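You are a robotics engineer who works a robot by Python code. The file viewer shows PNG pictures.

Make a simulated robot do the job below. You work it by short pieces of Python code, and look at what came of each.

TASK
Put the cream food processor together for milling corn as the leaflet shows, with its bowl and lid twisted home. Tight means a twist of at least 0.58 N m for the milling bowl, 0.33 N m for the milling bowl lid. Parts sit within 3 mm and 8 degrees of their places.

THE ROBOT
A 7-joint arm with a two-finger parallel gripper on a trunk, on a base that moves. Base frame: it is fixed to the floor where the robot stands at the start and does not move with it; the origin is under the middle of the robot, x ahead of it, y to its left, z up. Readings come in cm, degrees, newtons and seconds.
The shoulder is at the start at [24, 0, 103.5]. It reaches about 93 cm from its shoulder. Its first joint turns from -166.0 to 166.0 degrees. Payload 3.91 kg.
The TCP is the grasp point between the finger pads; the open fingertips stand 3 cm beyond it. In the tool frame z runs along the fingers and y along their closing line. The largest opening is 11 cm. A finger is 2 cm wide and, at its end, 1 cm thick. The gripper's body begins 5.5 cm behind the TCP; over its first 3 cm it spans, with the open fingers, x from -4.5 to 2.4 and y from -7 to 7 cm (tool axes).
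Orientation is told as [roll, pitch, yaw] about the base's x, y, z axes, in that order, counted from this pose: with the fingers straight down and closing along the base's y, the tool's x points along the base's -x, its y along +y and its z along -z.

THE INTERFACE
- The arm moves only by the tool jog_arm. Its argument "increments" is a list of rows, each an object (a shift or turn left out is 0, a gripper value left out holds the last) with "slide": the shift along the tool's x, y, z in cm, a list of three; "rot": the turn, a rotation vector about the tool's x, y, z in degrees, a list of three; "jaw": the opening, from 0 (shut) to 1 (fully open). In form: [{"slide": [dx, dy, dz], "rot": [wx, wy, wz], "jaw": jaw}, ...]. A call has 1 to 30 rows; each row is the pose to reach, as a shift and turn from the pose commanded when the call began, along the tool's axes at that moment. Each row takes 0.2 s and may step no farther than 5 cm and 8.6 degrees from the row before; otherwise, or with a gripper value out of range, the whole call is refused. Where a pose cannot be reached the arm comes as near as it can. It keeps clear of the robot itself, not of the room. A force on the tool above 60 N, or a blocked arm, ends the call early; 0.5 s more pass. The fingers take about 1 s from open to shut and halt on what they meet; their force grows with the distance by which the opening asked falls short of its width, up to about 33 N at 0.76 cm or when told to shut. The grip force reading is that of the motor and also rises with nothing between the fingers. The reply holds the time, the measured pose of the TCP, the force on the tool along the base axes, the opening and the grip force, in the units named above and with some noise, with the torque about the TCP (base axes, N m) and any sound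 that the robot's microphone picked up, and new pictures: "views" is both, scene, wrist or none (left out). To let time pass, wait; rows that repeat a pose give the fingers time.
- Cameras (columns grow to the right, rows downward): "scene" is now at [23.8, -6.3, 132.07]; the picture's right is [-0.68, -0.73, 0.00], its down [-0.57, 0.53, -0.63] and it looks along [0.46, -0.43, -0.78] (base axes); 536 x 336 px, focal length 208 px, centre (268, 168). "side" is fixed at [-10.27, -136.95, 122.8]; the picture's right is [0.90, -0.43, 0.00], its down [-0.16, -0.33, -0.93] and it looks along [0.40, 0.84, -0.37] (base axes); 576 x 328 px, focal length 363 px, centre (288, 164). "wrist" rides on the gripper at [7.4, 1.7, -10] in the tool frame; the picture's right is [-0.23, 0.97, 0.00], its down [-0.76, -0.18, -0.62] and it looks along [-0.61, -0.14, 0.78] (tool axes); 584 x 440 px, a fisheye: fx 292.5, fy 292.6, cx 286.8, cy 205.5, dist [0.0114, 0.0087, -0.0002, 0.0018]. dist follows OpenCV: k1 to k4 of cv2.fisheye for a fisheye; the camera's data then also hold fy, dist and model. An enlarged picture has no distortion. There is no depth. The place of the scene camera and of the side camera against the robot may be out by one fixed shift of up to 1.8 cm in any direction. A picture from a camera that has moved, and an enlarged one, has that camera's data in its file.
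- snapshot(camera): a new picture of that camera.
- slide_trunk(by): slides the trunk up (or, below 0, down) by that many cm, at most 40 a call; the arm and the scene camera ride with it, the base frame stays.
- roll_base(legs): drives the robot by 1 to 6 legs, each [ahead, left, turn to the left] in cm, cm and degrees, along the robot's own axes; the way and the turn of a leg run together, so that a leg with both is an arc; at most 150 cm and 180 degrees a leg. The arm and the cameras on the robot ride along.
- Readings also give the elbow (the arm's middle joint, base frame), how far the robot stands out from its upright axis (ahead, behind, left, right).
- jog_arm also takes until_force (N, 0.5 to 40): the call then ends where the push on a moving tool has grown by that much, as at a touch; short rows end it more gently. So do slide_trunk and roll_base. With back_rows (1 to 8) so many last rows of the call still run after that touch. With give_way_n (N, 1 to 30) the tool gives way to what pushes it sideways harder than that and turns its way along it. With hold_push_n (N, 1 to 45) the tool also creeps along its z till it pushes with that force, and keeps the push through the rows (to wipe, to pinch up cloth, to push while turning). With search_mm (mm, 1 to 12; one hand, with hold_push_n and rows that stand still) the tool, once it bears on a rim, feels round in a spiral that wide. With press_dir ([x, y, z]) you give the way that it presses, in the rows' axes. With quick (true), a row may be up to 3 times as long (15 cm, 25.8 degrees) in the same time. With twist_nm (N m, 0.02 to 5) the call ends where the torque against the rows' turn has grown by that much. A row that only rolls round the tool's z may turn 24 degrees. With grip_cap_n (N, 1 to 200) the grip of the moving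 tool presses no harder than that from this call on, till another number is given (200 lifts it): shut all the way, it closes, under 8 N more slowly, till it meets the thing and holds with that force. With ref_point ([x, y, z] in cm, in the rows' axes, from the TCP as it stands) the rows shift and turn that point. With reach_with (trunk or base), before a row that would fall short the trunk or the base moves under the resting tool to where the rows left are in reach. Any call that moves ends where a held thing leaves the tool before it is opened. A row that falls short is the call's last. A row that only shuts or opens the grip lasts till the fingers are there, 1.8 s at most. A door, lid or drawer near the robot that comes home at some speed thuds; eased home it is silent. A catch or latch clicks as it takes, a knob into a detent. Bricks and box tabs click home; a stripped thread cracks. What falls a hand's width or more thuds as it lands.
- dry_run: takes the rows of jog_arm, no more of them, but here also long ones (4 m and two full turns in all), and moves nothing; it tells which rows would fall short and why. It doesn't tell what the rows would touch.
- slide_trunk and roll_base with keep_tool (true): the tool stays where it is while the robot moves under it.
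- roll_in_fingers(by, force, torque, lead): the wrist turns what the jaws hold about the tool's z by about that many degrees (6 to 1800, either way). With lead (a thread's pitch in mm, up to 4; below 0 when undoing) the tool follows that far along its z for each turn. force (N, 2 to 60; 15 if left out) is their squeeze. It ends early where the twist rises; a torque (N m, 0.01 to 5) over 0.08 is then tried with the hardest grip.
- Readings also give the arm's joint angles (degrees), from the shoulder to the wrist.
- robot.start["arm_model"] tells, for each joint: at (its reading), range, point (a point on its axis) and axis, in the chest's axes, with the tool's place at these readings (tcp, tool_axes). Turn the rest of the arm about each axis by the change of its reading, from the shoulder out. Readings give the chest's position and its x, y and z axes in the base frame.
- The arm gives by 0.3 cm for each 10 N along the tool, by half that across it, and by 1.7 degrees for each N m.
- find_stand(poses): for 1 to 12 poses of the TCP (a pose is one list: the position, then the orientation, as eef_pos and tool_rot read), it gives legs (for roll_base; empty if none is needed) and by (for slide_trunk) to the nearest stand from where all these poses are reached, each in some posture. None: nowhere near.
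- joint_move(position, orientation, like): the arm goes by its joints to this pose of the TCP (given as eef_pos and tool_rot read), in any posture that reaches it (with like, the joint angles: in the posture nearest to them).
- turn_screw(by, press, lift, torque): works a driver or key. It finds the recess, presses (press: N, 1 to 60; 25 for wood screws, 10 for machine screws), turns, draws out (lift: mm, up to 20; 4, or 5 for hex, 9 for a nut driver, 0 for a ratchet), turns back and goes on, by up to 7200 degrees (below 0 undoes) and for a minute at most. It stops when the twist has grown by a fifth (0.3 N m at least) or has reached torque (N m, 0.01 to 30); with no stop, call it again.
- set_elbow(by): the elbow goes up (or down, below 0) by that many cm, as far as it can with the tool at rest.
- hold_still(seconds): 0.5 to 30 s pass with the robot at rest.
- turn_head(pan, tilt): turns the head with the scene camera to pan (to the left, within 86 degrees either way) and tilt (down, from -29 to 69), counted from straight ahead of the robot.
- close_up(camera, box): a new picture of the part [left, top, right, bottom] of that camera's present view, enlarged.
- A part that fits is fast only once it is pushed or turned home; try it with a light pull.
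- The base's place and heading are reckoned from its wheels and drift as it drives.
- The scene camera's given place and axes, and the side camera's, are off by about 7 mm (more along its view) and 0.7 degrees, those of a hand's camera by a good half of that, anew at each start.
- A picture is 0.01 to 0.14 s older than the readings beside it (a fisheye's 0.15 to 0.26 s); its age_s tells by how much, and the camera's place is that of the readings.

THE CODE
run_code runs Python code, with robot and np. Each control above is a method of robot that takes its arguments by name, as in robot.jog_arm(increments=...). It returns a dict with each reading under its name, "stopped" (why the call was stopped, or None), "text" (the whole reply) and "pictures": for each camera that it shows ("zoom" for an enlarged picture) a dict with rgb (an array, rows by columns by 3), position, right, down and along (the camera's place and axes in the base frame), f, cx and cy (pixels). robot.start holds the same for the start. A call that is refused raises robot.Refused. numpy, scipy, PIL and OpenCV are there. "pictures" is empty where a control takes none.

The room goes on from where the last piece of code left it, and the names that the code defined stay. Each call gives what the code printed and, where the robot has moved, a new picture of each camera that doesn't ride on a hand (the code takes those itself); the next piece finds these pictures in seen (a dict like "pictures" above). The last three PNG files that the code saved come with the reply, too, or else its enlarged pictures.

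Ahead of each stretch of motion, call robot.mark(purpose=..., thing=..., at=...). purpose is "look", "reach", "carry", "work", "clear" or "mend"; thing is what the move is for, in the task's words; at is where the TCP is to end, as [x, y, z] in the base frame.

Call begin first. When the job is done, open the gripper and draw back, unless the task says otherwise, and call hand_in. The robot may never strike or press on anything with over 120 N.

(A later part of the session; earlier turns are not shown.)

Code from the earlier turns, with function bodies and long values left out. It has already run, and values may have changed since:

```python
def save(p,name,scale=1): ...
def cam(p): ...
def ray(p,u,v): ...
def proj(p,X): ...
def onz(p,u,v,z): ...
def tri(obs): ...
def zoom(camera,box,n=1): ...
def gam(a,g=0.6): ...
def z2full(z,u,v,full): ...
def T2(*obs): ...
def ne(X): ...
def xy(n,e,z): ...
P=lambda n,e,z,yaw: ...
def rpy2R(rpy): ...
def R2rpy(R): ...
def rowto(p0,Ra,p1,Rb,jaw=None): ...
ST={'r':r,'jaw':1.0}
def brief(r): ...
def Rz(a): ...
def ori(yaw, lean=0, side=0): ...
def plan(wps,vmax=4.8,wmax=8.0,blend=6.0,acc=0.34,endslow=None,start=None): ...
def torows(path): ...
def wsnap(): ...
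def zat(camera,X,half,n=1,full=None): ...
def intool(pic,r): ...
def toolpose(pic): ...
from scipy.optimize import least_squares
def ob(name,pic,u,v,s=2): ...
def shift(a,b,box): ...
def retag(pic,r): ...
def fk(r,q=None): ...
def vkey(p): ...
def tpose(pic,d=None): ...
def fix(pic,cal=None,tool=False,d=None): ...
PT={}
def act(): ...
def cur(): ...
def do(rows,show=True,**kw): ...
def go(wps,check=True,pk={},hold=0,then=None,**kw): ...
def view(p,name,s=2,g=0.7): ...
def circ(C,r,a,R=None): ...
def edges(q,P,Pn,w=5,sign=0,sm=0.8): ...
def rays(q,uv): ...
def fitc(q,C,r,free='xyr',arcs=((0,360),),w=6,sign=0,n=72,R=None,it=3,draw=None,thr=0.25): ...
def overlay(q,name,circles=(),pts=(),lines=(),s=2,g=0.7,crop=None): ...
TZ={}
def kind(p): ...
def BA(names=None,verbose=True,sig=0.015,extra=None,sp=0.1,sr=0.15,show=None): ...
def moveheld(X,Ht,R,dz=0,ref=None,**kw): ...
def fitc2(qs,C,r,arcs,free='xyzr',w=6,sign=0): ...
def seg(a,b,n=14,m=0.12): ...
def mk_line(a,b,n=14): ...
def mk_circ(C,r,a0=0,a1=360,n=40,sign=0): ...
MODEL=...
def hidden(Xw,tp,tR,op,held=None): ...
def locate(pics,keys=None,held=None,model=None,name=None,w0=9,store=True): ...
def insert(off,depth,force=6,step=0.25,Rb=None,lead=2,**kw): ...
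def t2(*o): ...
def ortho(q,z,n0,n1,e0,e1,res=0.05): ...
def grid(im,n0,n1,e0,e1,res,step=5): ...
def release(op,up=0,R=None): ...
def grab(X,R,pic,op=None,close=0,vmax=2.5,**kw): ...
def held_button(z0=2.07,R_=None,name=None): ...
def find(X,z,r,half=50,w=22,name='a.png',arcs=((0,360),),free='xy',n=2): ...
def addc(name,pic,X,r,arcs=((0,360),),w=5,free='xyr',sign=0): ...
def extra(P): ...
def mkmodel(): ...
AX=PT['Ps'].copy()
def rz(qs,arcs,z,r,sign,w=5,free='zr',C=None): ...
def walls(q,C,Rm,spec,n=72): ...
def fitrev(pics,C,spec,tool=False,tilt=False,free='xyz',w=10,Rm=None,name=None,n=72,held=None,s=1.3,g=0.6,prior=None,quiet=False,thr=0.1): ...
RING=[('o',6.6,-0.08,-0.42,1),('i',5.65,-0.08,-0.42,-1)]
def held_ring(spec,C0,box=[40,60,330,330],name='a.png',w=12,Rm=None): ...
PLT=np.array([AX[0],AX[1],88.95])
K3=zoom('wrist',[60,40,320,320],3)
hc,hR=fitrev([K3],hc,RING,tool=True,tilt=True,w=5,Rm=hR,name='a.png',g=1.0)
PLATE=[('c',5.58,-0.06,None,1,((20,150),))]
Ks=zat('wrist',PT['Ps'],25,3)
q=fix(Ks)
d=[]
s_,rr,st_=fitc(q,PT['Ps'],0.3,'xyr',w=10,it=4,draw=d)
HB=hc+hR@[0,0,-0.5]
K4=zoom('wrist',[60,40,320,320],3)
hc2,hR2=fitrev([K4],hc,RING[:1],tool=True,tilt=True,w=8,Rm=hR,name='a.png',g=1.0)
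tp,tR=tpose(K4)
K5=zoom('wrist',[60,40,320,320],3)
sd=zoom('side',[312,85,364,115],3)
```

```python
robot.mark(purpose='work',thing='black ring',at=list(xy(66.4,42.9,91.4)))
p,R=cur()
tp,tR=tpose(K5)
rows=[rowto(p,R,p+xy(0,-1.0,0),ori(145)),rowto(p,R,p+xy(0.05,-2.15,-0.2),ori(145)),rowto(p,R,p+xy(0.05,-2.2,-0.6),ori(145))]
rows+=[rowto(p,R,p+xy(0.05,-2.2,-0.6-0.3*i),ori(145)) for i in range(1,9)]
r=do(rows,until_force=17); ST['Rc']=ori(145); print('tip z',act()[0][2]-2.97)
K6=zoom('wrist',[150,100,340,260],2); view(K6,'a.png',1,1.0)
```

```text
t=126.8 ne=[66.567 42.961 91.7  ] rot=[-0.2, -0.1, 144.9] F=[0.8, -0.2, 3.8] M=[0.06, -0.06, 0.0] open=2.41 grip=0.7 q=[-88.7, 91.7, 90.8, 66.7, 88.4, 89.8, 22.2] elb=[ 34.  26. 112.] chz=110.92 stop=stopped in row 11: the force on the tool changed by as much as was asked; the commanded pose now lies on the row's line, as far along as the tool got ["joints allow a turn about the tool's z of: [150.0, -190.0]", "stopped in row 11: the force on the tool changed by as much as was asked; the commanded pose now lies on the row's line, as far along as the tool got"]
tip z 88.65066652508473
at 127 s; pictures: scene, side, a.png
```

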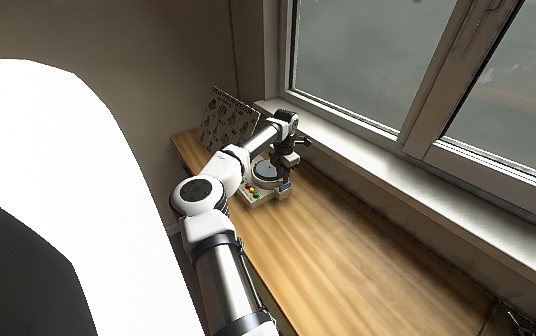

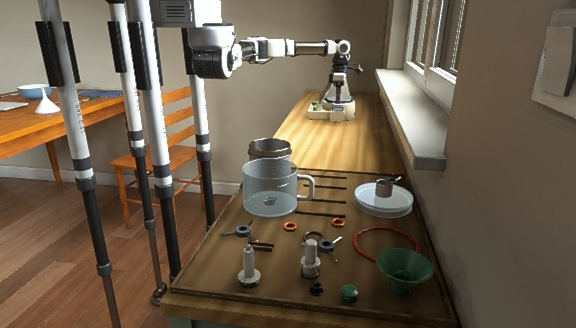

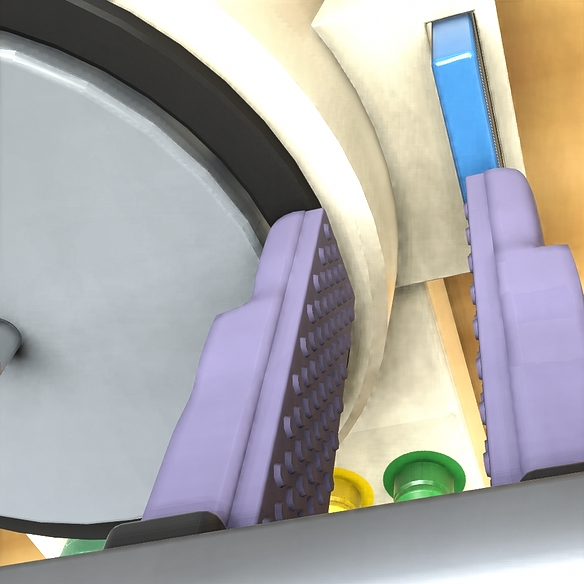

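```python
robot.mark(purpose='reach',thing='coupling',at=list(xy(68.5,-69.6,84.4)))
p,R=cur()
go([(p+[0,0,7],R,None),(xy(67.5,-10,99),ori(125),2.8),(xy(68.2,-66,97),ori(102.5),2.8),(xy(68.4,-69.5,90.5),ori(102.5),2.8)],pk=dict(vmax=4.95,acc=0.5,endslow=0.35),hold=3)
U1=zat('wrist',PT['coup'],38,3); overlay(fix(U1),'a.png',pts=[PT[k] for k in ('coup','c1','c2','c3','c4')],s=1.3,g=0.5)
sd=zoom('side',[312,85,364,115],3); overlay(fix(sd),'b.png',[([AX[0],AX[1],87.97],6.6),([AX[0],AX[1],88.45],6.55)],s=1.6,g=1.0)
```

```text
t=132.8 ne=[ 68.481 -69.488  90.31 ] rot=[0.0, -0.2, 102.5] F=[-0.6, -0.4, -0.4] M=[0.01, 0.02, 0.03] open=2.78 grip=0.1 q=[41.2, 92.6, 99.1, 33.1, 80.9, 87.4, -31.3] elb=[ 55. -36. 112.] chz=110.89 stop=None ['mean force: [0.15, -0.09, -0.09]', "joints allow a turn about the tool's z of: [200.0, -140.0]"]
at 133 s; pictures: scene, side, a.png, b.png
```

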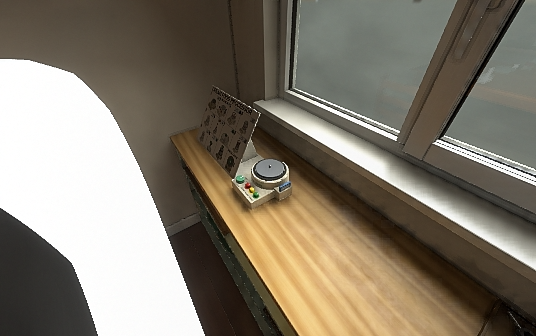

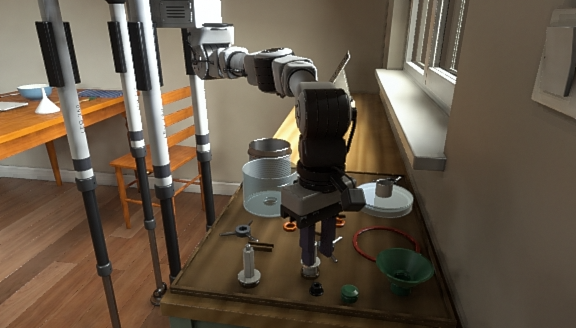

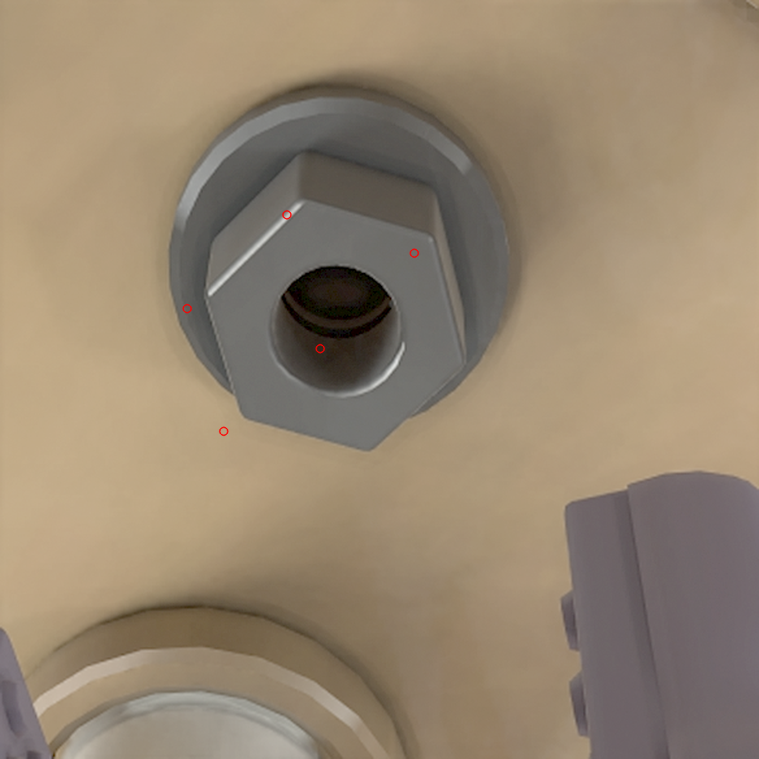

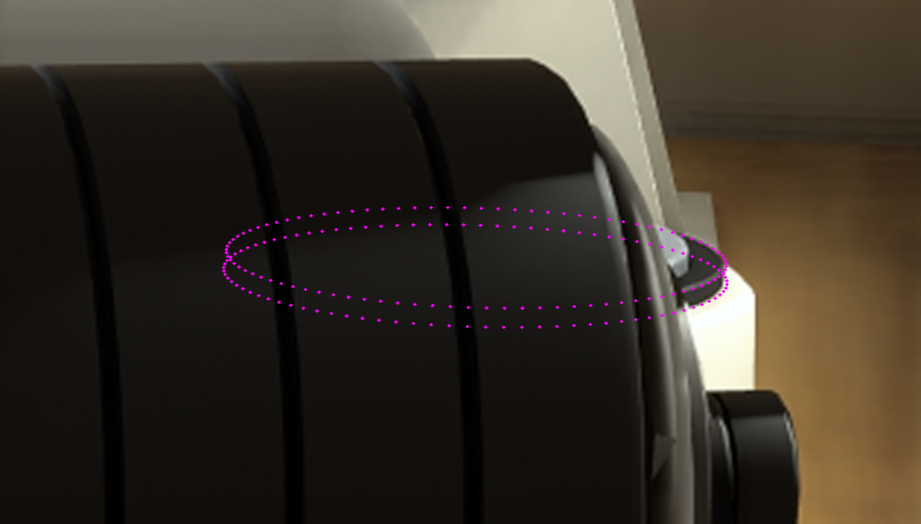

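```python
def hexfit(q,uv,z,s=1.0,tool=False):
    P=np.array([onz(q,u/s,v/s,z) for u,v in uv]); Pn=P if tool else np.array([ne(x) for x in P])
    zc=Pn[:,0]+1j*Pn[:,1]
    def res(x): 
        w=zc-(x[0]+1j*x[1]); k=np.round((np.angle(w)-x[3])/(np.pi/3)); e=w-x[2]*np.exp(1j*(x[3]+k*np.pi/3)); return np.r_[e.real,e.imag]
    c0=zc.mean() if len(zc)==6 else (zc[0]+zc[2]-zc[1])
    sol=least_squares(res,[c0.real,c0.imag,np.abs(zc-c0).mean(),np.angle(zc[0]-c0)]); x=sol.x; a=(np.degrees(x[3])+30)%60-30
    print('hex centre',x[:2],'R',x[2].round(3),'corner angle',a.round(1),'rms',np.sqrt(np.mean(sol.fun**2)).round(3))
    return (np.array([x[0],x[1],z]) if tool else xy(x[0],x[1],z)),x[2],a
c,RC,a=hexfit(fix(U1),[(304,199),(432,234),(467,362),(370,451),(243,415),(206,293)],82.22,1.3)
grab([c[0],c[1],84.37],ori(85+a),U1,op=2.6)
H=zoom('wrist',[235,110,325,200],3); view(H,'a.png',1.3,0.5); print('z top in tool',act()[0][2]-82.22)
```

```text
hex centre [ 68.486 -69.757] R 0.896 corner angle 18.7 rms 0.009
t=134.9 ne=[ 68.589 -69.729  84.33 ] rot=[-0.1, -0.1, 103.7] F=[0.2, -0.3, -1.3] M=[0.02, 0.02, -0.01] open=1.53 grip=33.1 q=[43.1, 87.7, 100.3, 29.2, 82.1, 83.2, -30.6] elb=[ 54. -37. 109.] chz=110.89 stop=None ["joints allow a turn about the tool's z of: [200.0, -140.0]"]
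z top in tool 2.1195083811008857
at 135 s; pictures: scene, side, a.png
```

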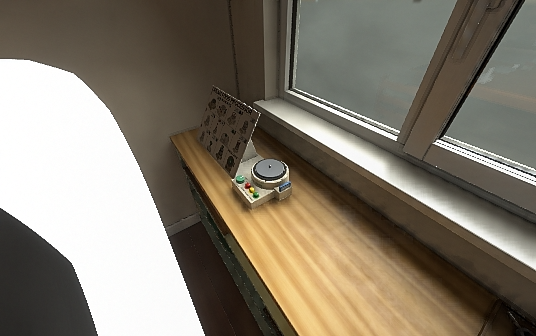

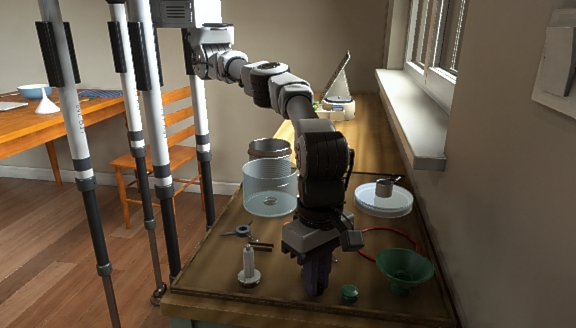

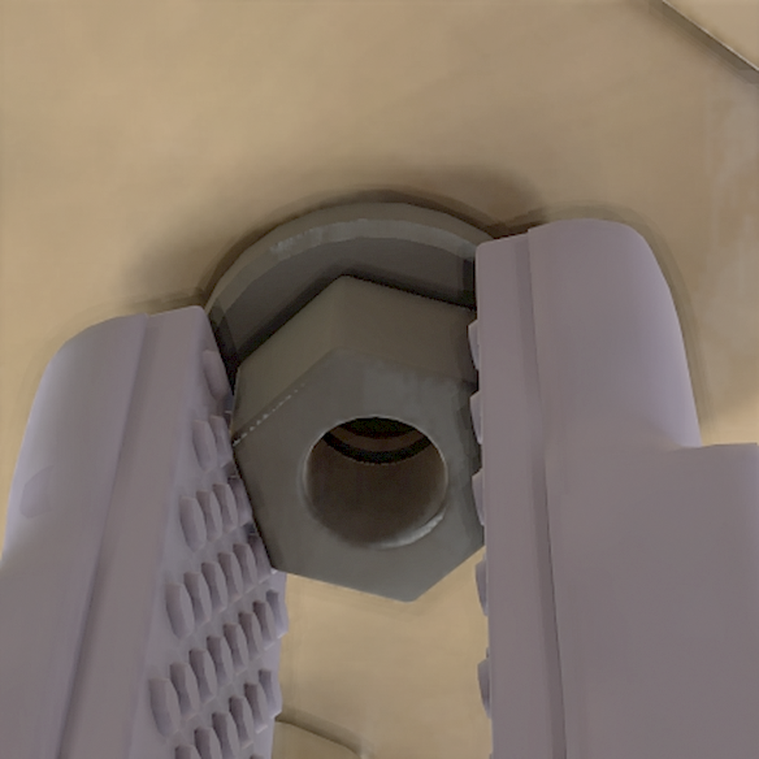

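```python
q=fix(H,tool=True)
hc,_,ha=hexfit(q,[(335,349),(233,447),(272,570),(409,602)],2.12,1.3,tool=True); print(onz(q,376/1.3,482/1.3,2.12))
b,_,s=fitc(q,hc+[0,0,1.3],1.25,'z',w=8,arcs=((-40,50),)); print(b,s)
HB=np.array([hc[0],hc[1],3.46])
robot.mark(purpose='carry',thing='coupling',at=list(xy(66.55,51.04,92.4)))
p,R=cur()
go([(p+[0,0,10],R,None),(xy(66,-45,99),ori(98),None)],pk=dict(blend=5))
r=robot.roll_base(legs=[[0,3,0]]); ST['r']=r; brief(r); print(r['robot x, y, heading'],ne(r['chest position']))
ST['Rc']=act()[1]
Rt=ori(85.4); T=np.array([AX[0],AX[1],89.9+1.6])-Rt@HB
go([(T+[0,0,5],Rt,None),(T,Rt,None)],pk=dict(blend=4,endslow=0.3),hold=3)
U2=zoom('wrist',[110,30,430,290],3); overlay(fix(U2),'a.png',[([AX[0],AX[1],88.89],5.58),([AX[0],AX[1],88.37],6.6)],pts=[PT['Ps']],s=1.5,g=1.0)
```

```text
hex centre [0.032 0.012] R 0.887 corner angle -0.7 rms 0.011
[0.029 0.019 2.12 ]
[0.032 0.012 3.28 ] (0.48, 10, 17)
t=137.4 ne=[ 65.922 -45.033  99.05 ] rot=[0.0, 0.0, 97.8] F=[-0.2, -1.5, 0.1] M=[0.02, -0.02, -0.02] open=1.53 grip=33.2 q=[-7.1, 105.1, 89.6, 101.6, 75.3, 87.4, -46.9] elb=[ 65.  -9. 120.] chz=110.89 stop=None ["joints allow a turn about the tool's z of: [220.0, -130.0]"]
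t=138.6 ne=[ 65.905 -42.115  99.05 ] rot=[-0.1, 0.1, 98.0] F=[-0.5, 0.1, 0.2] M=[-0.01, -0.01, 0.04] open=1.53 grip=33.1 q=[-7.1, 105.1, 89.6, 101.7, 75.3, 87.4, -47.0] elb=[ 65.  -6. 121.] chz=110.79 stop=None []
[0.91, -9.39, -34.9] [ 20.243  -6.786 110.79 ]
t=144.0 ne=[66.805 51.111 94.9  ] rot=[0.1, 0.0, 85.3] F=[1.5, 0.7, 0.0] M=[0.01, -0.02, 0.0] open=1.53 grip=33.0 q=[-81.7, 92.7, 86.2, 48.0, 90.4, 94.8, 93.4] elb=[ 39.  28. 113.] chz=110.46 stop=None ['mean force: [-0.22, -0.21, -0.26]', "joints allow a turn about the tool's z of: [70.0, -260.0]"]
at 144 s; pictures: scene, side, a.png
```

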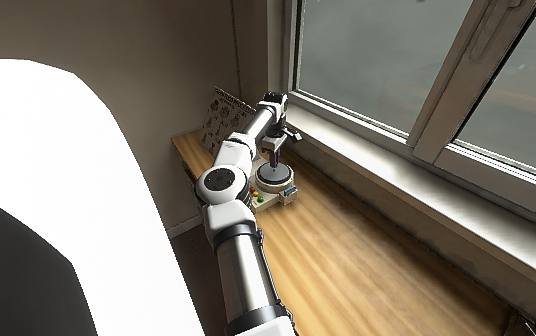

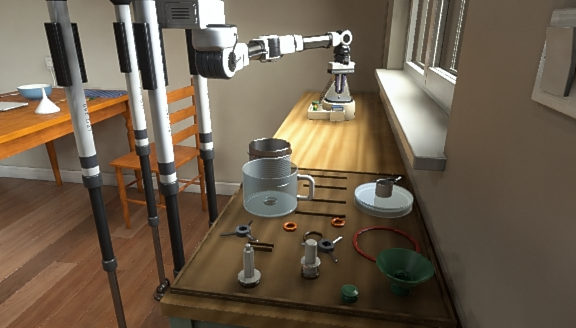

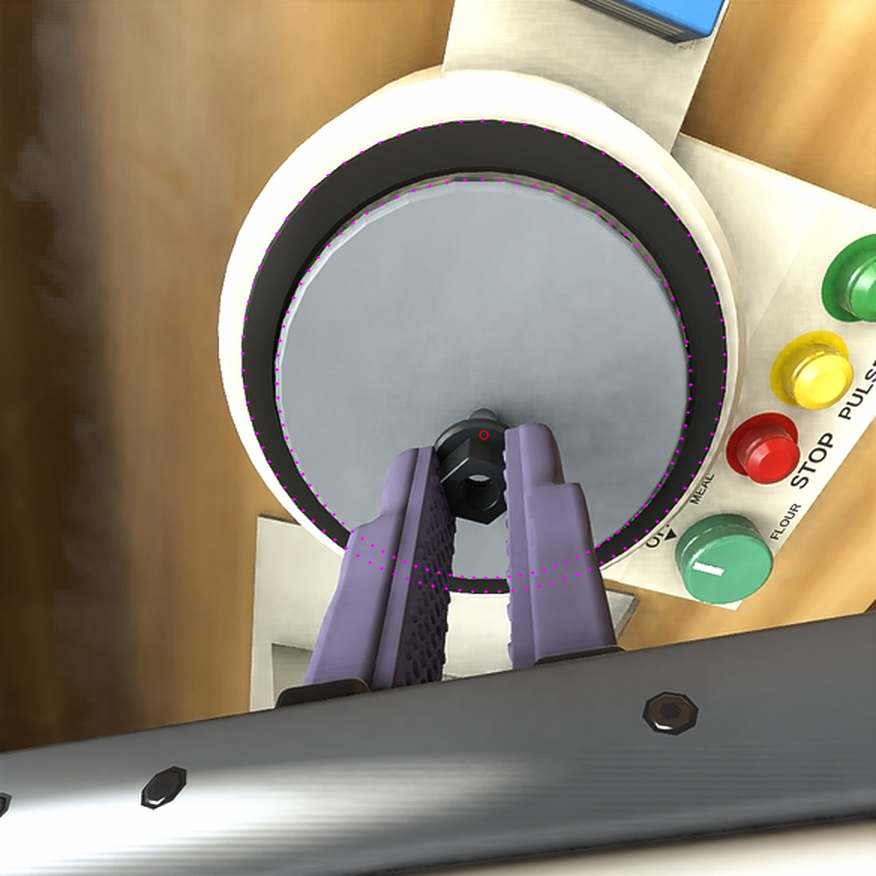

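```python
A0=np.array([AX[0],AX[1],0])
c1,_=fitrev([U2],A0+[0,0,88.45],RING[:1],w=5)
U2r=zoom('wrist',[330,60,500,220],3)
MODEL.update({'dg':mk_circ(PT['Pgd'],1.255,-70,110),'dy':mk_circ(PT['Pyd'],1.255,-90,110),'dr':mk_circ(PT['Prd'],1.255,-110,80),'plate':mk_circ(A0+[0,0,88.89],5.57,20,170,50,-1),'ring':mk_circ(A0+[0,0,88.37],6.6,10,190,50,1)})
Us=zoom('wrist',[235,105,325,195],3); q=fix(Us); d=[]
b,rr,s=fitc(q,A0+[0,0,88.95],0.4,'xy',w=10,arcs=((-130,-40),),draw=d); print('shaft foot',ne(b),s); overlay(q,'a.png',d,s=1.0,g=0.8)
tp,tR=tpose(U2); print('stated: held',ne(tp+tR@HB),'axis',ne(AX))
tp,tR=locate([U2,U2r],keys=['dg','dy','dr','ring'],held=[(0,0,1.25,2.1,3.5)],store=False,w0=5); print('located: held',ne(tp+tR@HB))
```

```text
fitrev [66.547 51.024 88.605] tilt [0. 0.] sd [0.004 0.004 0.009] med 0.24 inl 56 56
shaft foot [66.548 51.106 88.95 ] (0.59, 12, 18)
stated: held [66.646 51.043 91.542] axis [66.557 51.04  89.904]
locate d [ 0.166 -0.044 -0.139  0.193  0.961  0.081] med 0.24 inl 264 286 ['dg', 'dy', 'dr', 'ring', 'dg', 'dy', 'dr', 'ring']
located: held [66.753 51.078 91.403]
at 144 s; pictures: a.png
```

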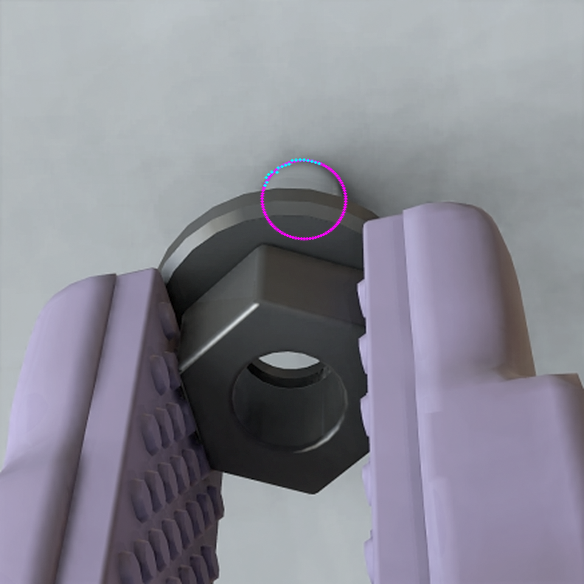

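```python
insert(xy(-0.085,0,0),3.4,force=15,step=0.25)
U3=zoom('wrist',[110,30,430,290],3)
c1,_=fitrev([U3],A0+[0,0,88.6],RING[:1],w=6); tp,tR=tpose(U3); print('held bottom',ne(tp+tR@HB))
view(zoom('wrist',[235,105,325,195],2),'a.png',1,0.7)
```

```text
t=147.6 ne=[66.603 51.104 92.55 ] rot=[0.1, 0.0, 85.3] F=[-0.5, 0.7, 3.5] M=[-0.01, -0.02, 0.0] open=1.53 grip=32.6 q=[-82.1, 90.9, 87.1, 48.7, 91.1, 92.8, 93.2] elb=[ 39.  28. 111.] chz=110.45 stop=stopped in row 14: the force on the tool changed by as much as was asked; the commanded pose now lies on the row's line, as far along as the tool got ["joints allow a turn about the tool's z of: [70.0, -260.0]", 'heard: snap', "stopped in row 14: the force on the tool changed by as much as was asked; the commanded pose now lies on the row's line, as far along as the tool got"]
went [-0.153  0.018 -2.416]
fitrev [66.411 51.027 88.532] tilt [0. 0.] sd [0.003 0.003 0.008] med 0.22 inl 54 54
held bottom [66.446 51.066 89.021]
at 148 s; pictures: scene, side, a.png
```

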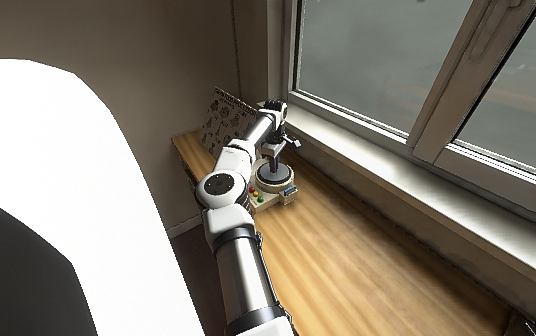

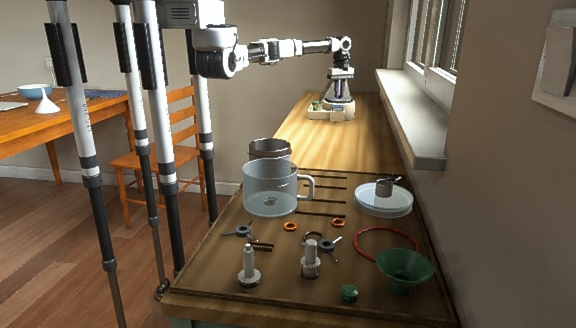

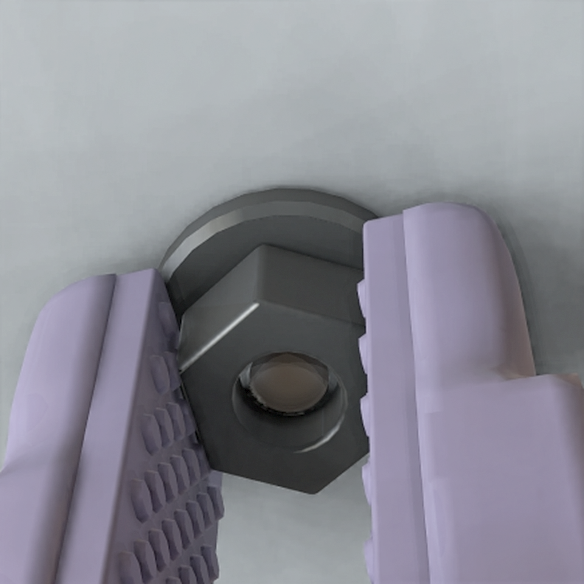

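```python
bw=zoom('side',[236,152,322,222],3); view(bw,'a.png',2.2,0.8)
view(TZ['bowl'],'b.png',2,0.8)
```

```text
at 148 s; pictures: a.png, b.png
```

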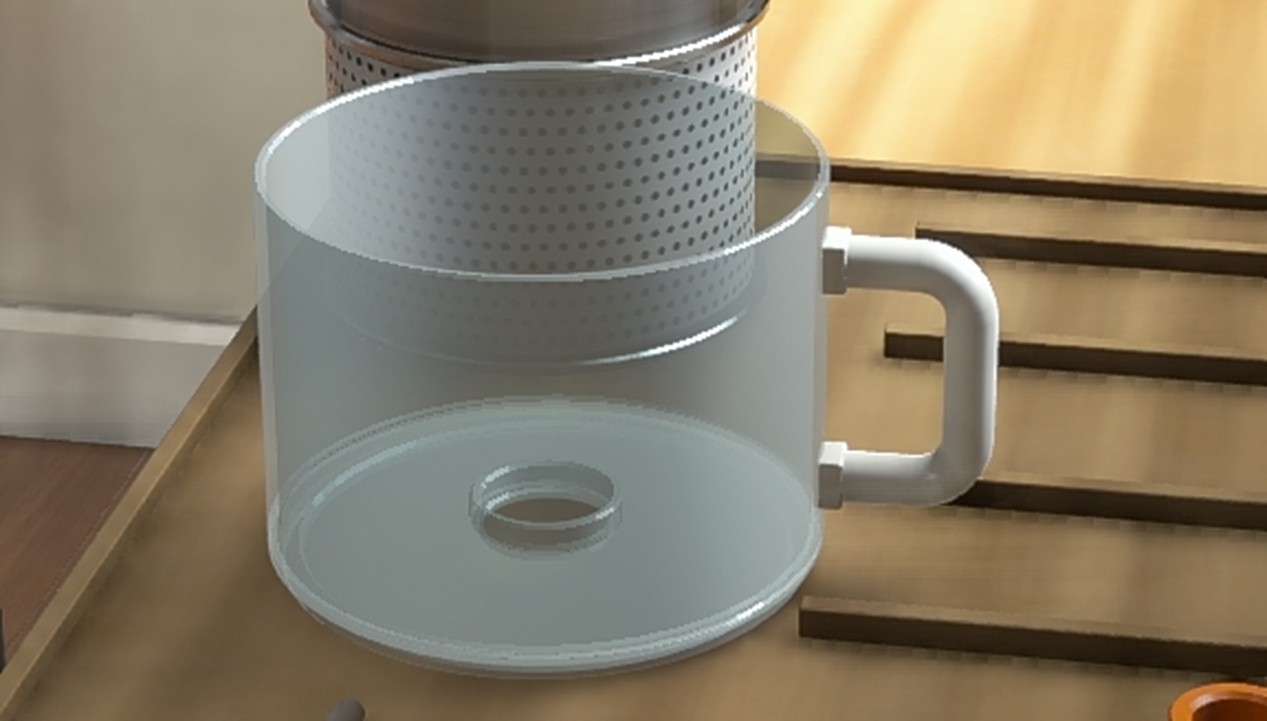

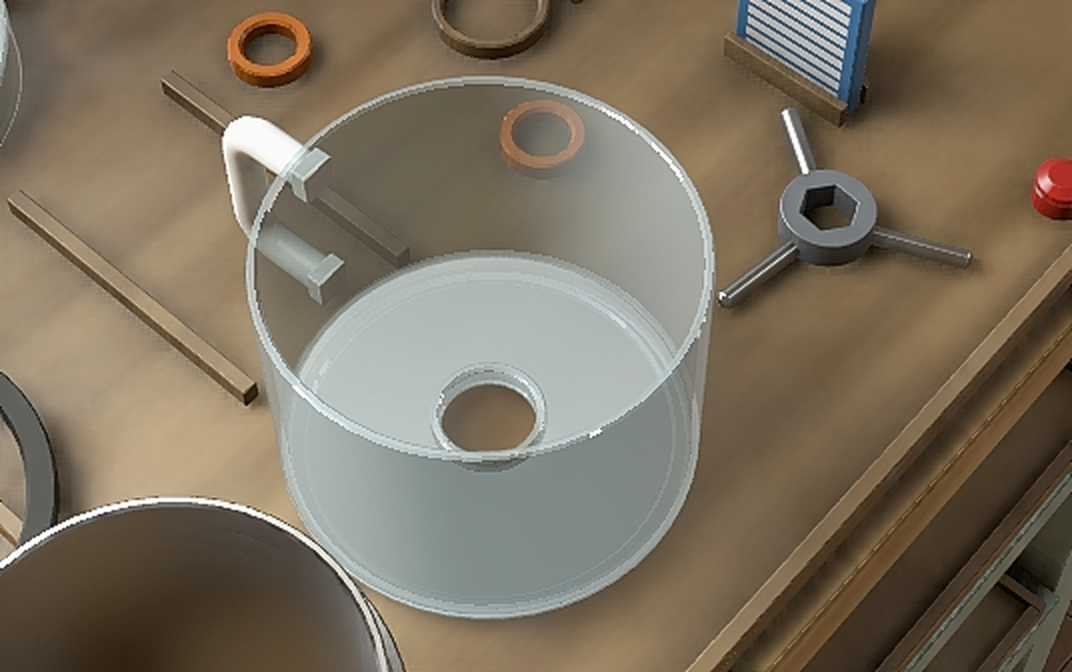

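```python
def circ_from_pts(obs,x0,fixed={}):
    names='xyzr'; idx=[i for i in range(4) if names[i] not in fixed]; x=np.array(x0,float)
    for k,v in fixed.items(): x[names.index(k)]=v
    Rs=[ray(fix(p),u/s,v/s) for p,s,l in obs for u,v in l]
    def res(y):
        z=x.copy(); z[idx]=y
        return [np.linalg.norm((o+d*(z[2]-o[2])/d[2]-z[:3]))-z[3] for o,d in Rs]
    sol=least_squares(res,x[idx]); x[idx]=sol.x; print(ne(x[:3]),x[3].round(3),'rms',np.sqrt(np.mean(sol.fun**2)).round(3)); return x
B0=xy(54.5,-41.3,90.3)
x=circ_from_pts([(bw,2.2,[(256,178),(829,178),(545,61),(530,279),(330,99),(760,244)]),(TZ['bowl'],2,[(246,272),(715,262),(490,75),(470,460),(600,103),(310,135)])],[*B0,6.6])
BR=x
x=circ_from_pts([(bw,2.2,[(540,679),(340,636),(740,642)]),(TZ['bowl'],2,[(490,619),(620,580),(370,587)])],[*B0[:2],81,6.3],fixed={'x':BR[0],'y':BR[1]})
x=circ_from_pts([(bw,2.2,[(469,498),(622,498),(545,461)]),(TZ['bowl'],2,[(431,413),(548,413),(490,363)])],[*B0[:2],82.4,1.7])
print('handle',ne(t2((bw,850,231,2.2),(TZ['bowl'],302,149,2))[0]),ne(t2((bw,975,262,2.2),(TZ['bowl'],236,128,2))[0]))
overlay(fix(bw),'a.png',[(BR[:3],BR[3]),([*BR[:2],80.88],6.0),([*BR[:2],81.6],BR[3])],s=2,g=0.8)
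```

```text
[ 54.581 -41.372  90.589] 6.485 rms 0.094
[ 54.581 -41.372  80.932] 6.303 rms 0.109
[ 54.515 -41.482  82.252] 1.782 rms 0.065
handle [ 61.596 -41.28   89.415] [ 64.282 -40.878  88.636]
at 148 s; pictures: a.png
```

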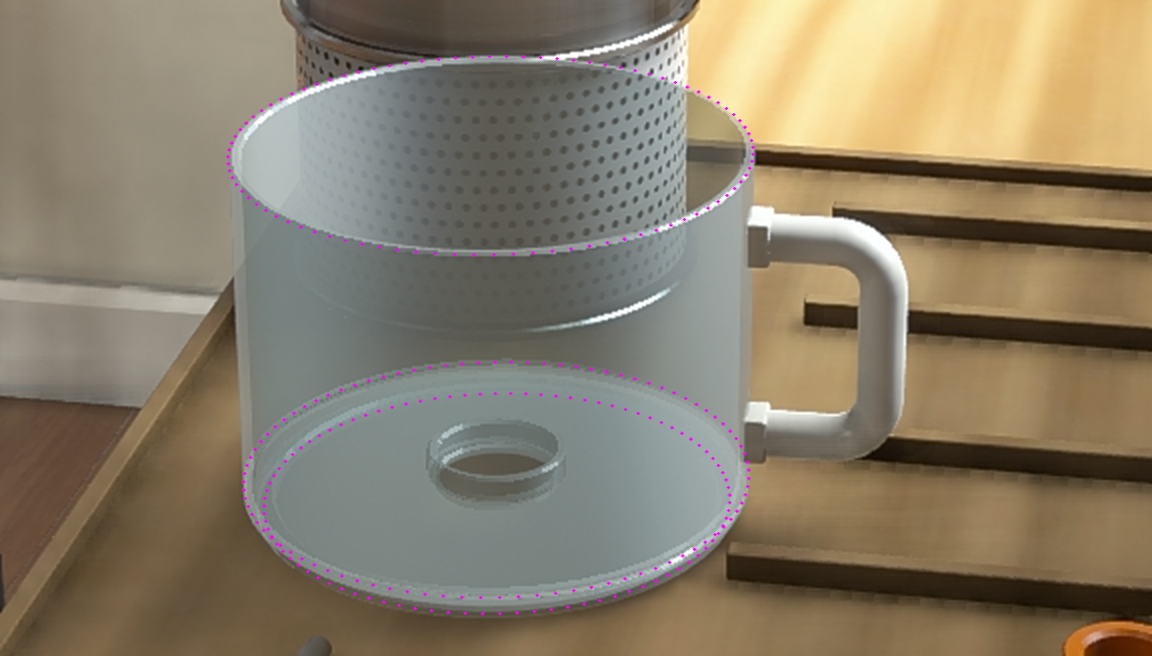

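```python
robot.mark(purpose='clear',thing='coupling',at=list(xy(66.5,51,98)))
release(2.8)
p,R=cur()
robot.mark(purpose='reach',thing='milling bowl',at=list(xy(54.6,-47.75,90)))
go([(p+[0,0,7],R,None),(xy(62,-7,101),ori(120),3.2),(xy(54.8,-46,101),ori(145),3.2),(xy(54.6,-47.75,96.5),ori(145),3.2)],pk=dict(vmax=4.95,acc=0.45,endslow=0.3),hold=3)
V1=zoom('wrist',[50,40,340,330],3)
overlay(fix(V1),'a.png',[(BR[:3],BR[3]),([*BR[:2],82.25],1.78)],s=1.6,g=0.9)
sd=zoom('side',[312,85,364,115],3); view(sd,'b.png',1.2,1.0)
```

```text
t=154.0 ne=[ 54.629 -47.874  96.58 ] rot=[-0.1, 0.1, 144.9] F=[1.2, 0.2, -0.6] M=[0.01, 0.01, 0.02] open=3.22 grip=0.0 q=[4.8, 105.3, 91.8, 107.9, 76.0, 83.8, -111.4] elb=[ 64. -13. 120.] chz=110.78 stop=None ['mean force: [-0.36, -0.33, -0.42]', "joints allow a turn about the tool's z of: [280.0, -60.0]"]
at 154 s; pictures: scene, side, a.png, b.png
```

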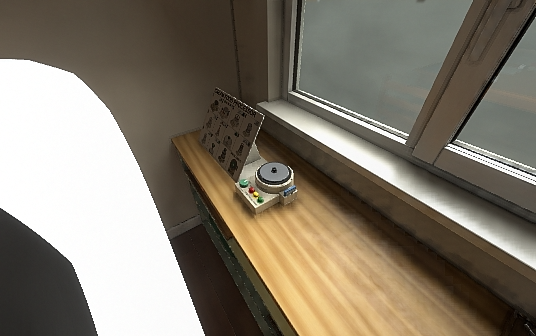

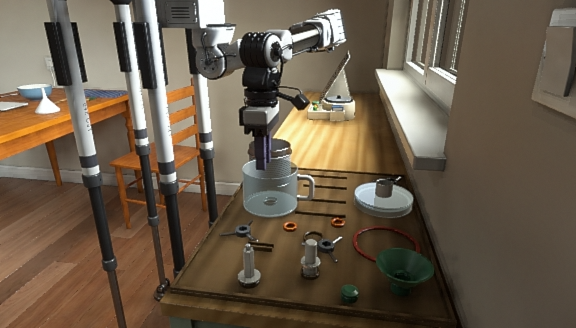

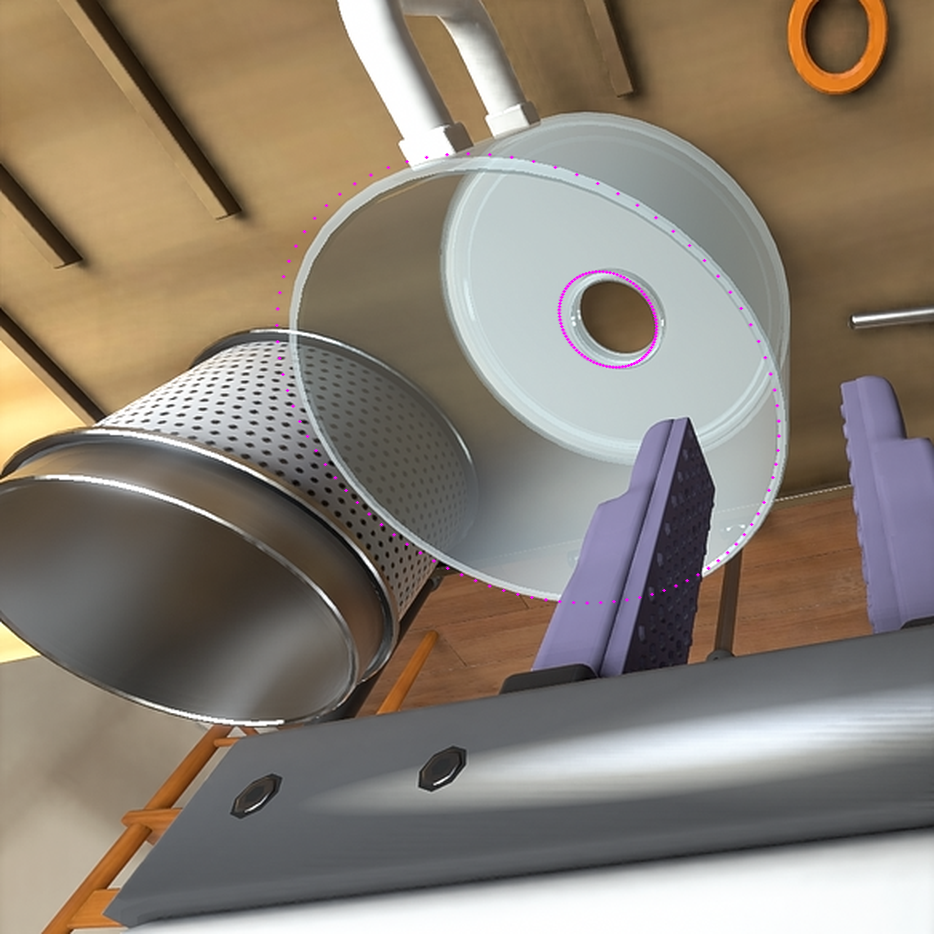

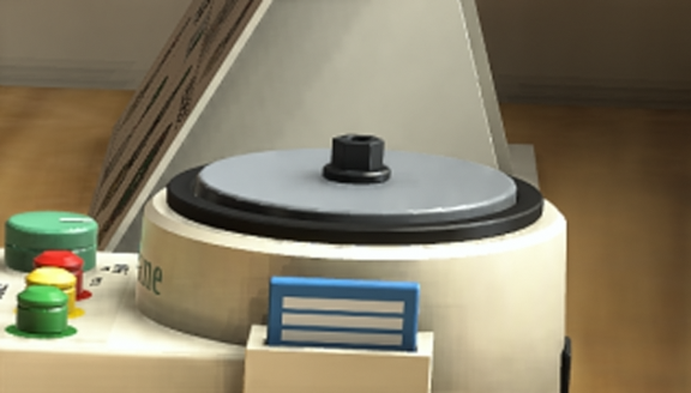

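```python
q=fix(V1); d=[]
x=circ_from_pts([(V1,1.6,[(289,326),(330,209),(475,155),(650,213),(787,430),(760,528),(540,598),(400,537),(317,435)])],[*BR[:2],90.5,6.45],fixed={'z':90.5})
c,rr,s=fitc(q,x[:3],x[3],'xyr',w=2.5,sign=-1,arcs=((-20,140),),draw=d); print(ne(c),rr,s)
xb=circ_from_pts([(V1,1.6,[(600,112),(700,141),(770,228),(790,320),(440,255),(465,345),(530,425)])],[*x[:2],81.5,x[3]],fixed={'r':x[3]})
xh=circ_from_pts([(V1,1.6,[(580,308),(612,280),(656,325),(628,353)])],[*x[:2],81.9,1.45],fixed={'x':x[0],'y':x[1]})
Vh=zat('wrist',[*x[:2],82],30,3); overlay(fix(Vh),'b.png',[([*x[:2],82.25],1.78),([*x[:2],82.25],1.5),([*x[:2],81.4],1.5)],s=1.2,g=1.3)
overlay(q,'a.png',[(x[:3],x[3]),(xb[:3],xb[3])],s=1.3,g=0.9)
BW=x
```

```text
[ 54.436 -41.532  90.5  ] 6.526 rms 0.057
[ 54.431 -41.576  90.5  ] 6.510101092155616 (0.05, 27, 27)
[ 54.523 -41.659  81.431] 6.526 rms 0.075
[ 54.436 -41.532  81.529] 1.414 rms 0.022
at 154 s; pictures: b.png, a.png
```

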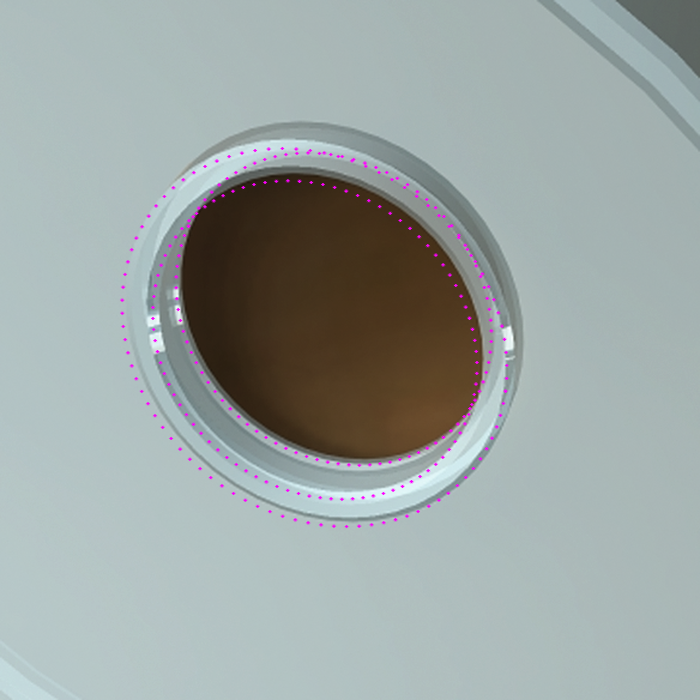

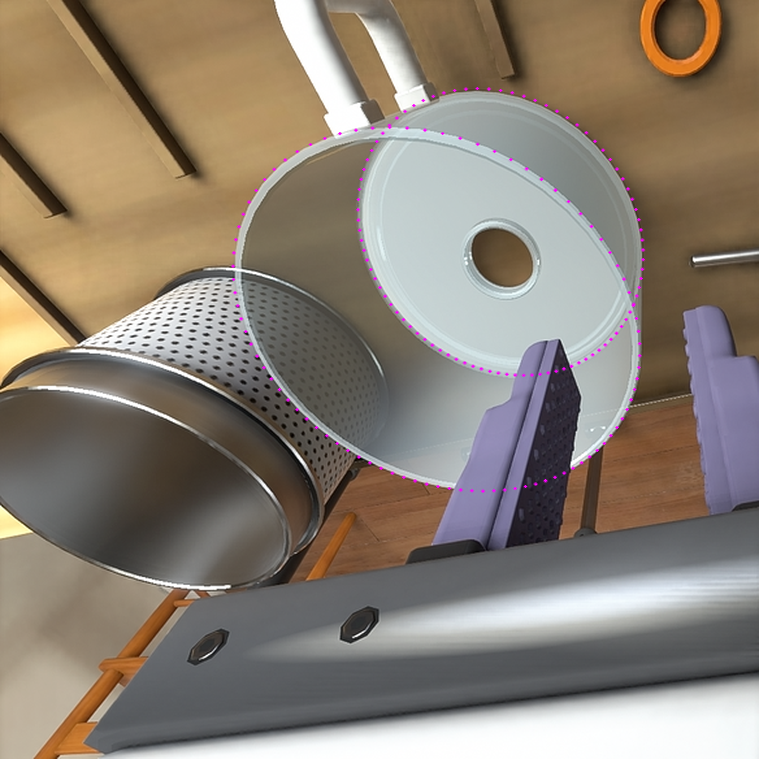

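```python
Cb=xy(54.47,-41.6,90.0)
grab(Cb+xy(0,-6.36,0),ori(145),V1,op=2.6,vmax=2.5)
V2=zoom('wrist',[50,40,340,330],3); zg=act()[0][2]
robot.mark(purpose='carry',thing='milling bowl',at=list(xy(66.5,44.7,97.8)))
p,R=cur()
go([(p+[0,0,13],R,None)],pk=dict(vmax=3.2,acc=0.3),hold=1)
V3=zoom('wrist',[40,40,340,330],3)
BOWL=[('c',6.51,0,None,0,((0,360),))]
q=fix(V3,tool=True); overlay(q,'a.png',[([0,-6.36,zg-90.5],6.51),([0,-6.36,zg-81.43],6.51),([0,-6.36,zg-81.5],1.45)],s=1.6,g=0.9); print(zg)
```

```text
t=156.3 ne=[ 54.624 -47.78   90.11 ] rot=[0.0, 0.2, 144.9] F=[-0.1, 0.7, 0.0] M=[0.0, 0.04, -0.01] open=0.35 grip=33.2 q=[5.9, 101.0, 98.4, 108.7, 82.2, 78.8, -112.8] elb=[ 65. -14. 117.] chz=110.78 stop=None ["joints allow a turn about the tool's z of: [280.0, -60.0]"]
t=158.1 ne=[ 54.767 -47.827 103.06 ] rot=[0.2, 0.2, 144.9] F=[0.0, 0.5, -2.9] M=[-0.06, 0.11, -0.01] open=0.35 grip=32.8 q=[4.1, 109.8, 85.6, 105.1, 69.9, 88.9, -109.6] elb=[ 64. -13. 123.] chz=110.67 stop=None ["joints allow a turn about the tool's z of: [280.0, -60.0]"]
90.06839383974773
at 158 s; pictures: scene, side, a.png
```

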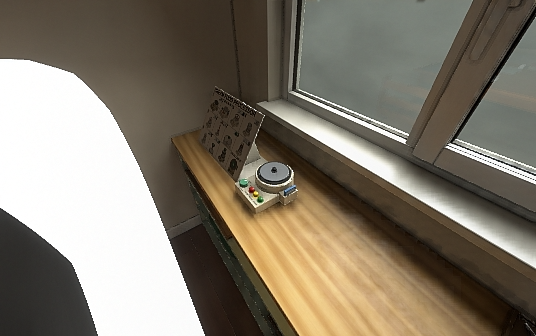

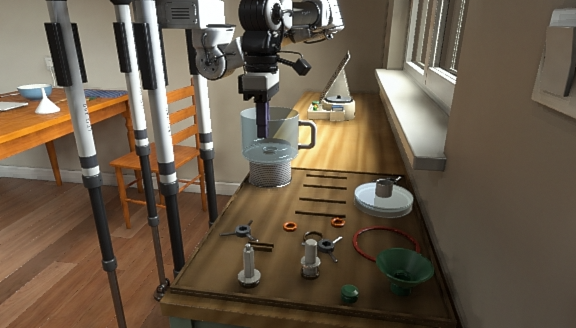

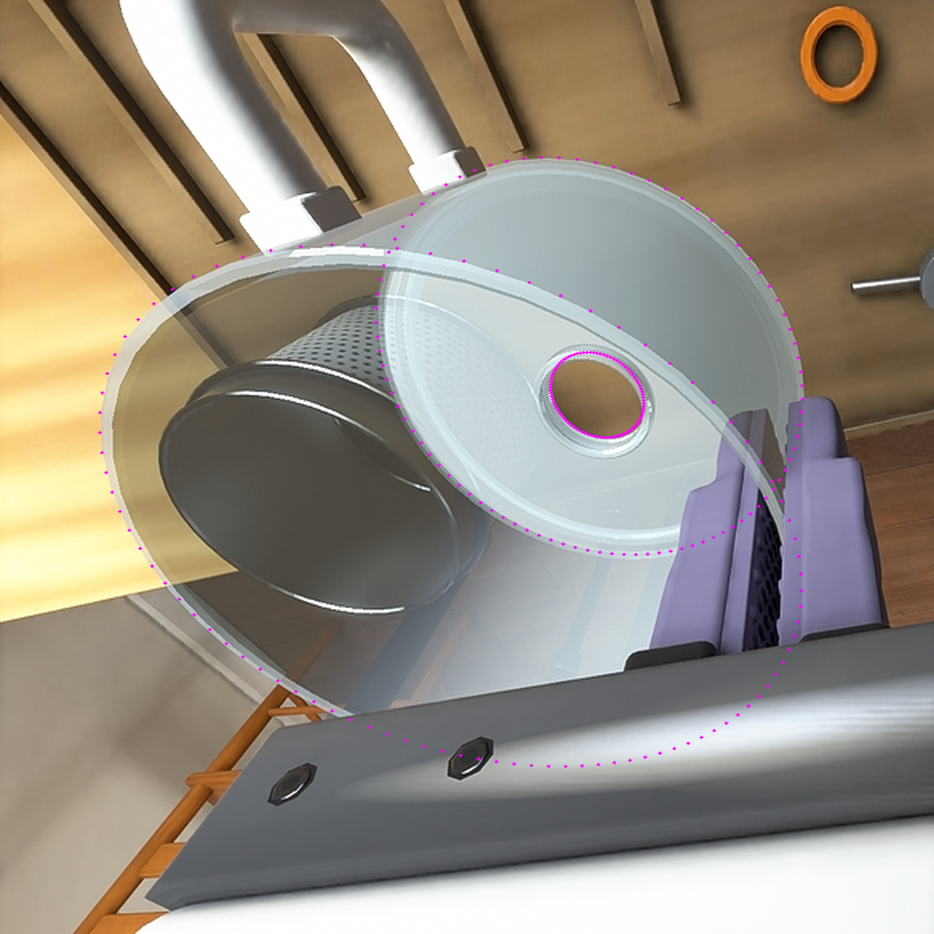

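```python
BOWL=[('c',6.5,9.62,None,0,((-100,-10),(20,150))),('c',6.48,0.55,None,0,((-10,80),))]
HB=np.array([0,-6.36,9.19])
Rt=ori(145); T=np.array([AX[0]-0.05,AX[1],91.3])-Rt@HB
go([(xy(64,-8,103.5),Rt,None),(T+[0,0,3],Rt,None),(T,Rt,None)],pk=dict(vmax=4.4,blend=5,acc=0.28,endslow=0.25),hold=3)
V4=zoom('wrist',[40,40,340,330],3); V4b=zoom('wrist',[120,45,330,245],3)
overlay(fix(V4b),'a.png',[(A0+[0,0,88.5],6.6)],pts=[A0+[0,0,90.4]],s=1.6,g=1.0)
sd=zoom('side',[305,65,375,115],3); view(sd,'b.png',1.6,1.0)
```

```text
t=163.7 ne=[ 66.473  44.543 100.4  ] rot=[0.2, 0.2, 144.9] F=[0.8, -0.4, -2.2] M=[-0.12, 0.08, 0.0] open=0.33 grip=33.4 q=[-88.8, 97.6, 84.9, 67.6, 84.7, 97.6, 20.7] elb=[ 34.  29. 116.] chz=110.61 stop=None ['mean force: [-0.2, -0.22, -1.98]', "joints allow a turn about the tool's z of: [150.0, -190.0]"]
at 164 s; pictures: scene, side, a.png, b.png
```

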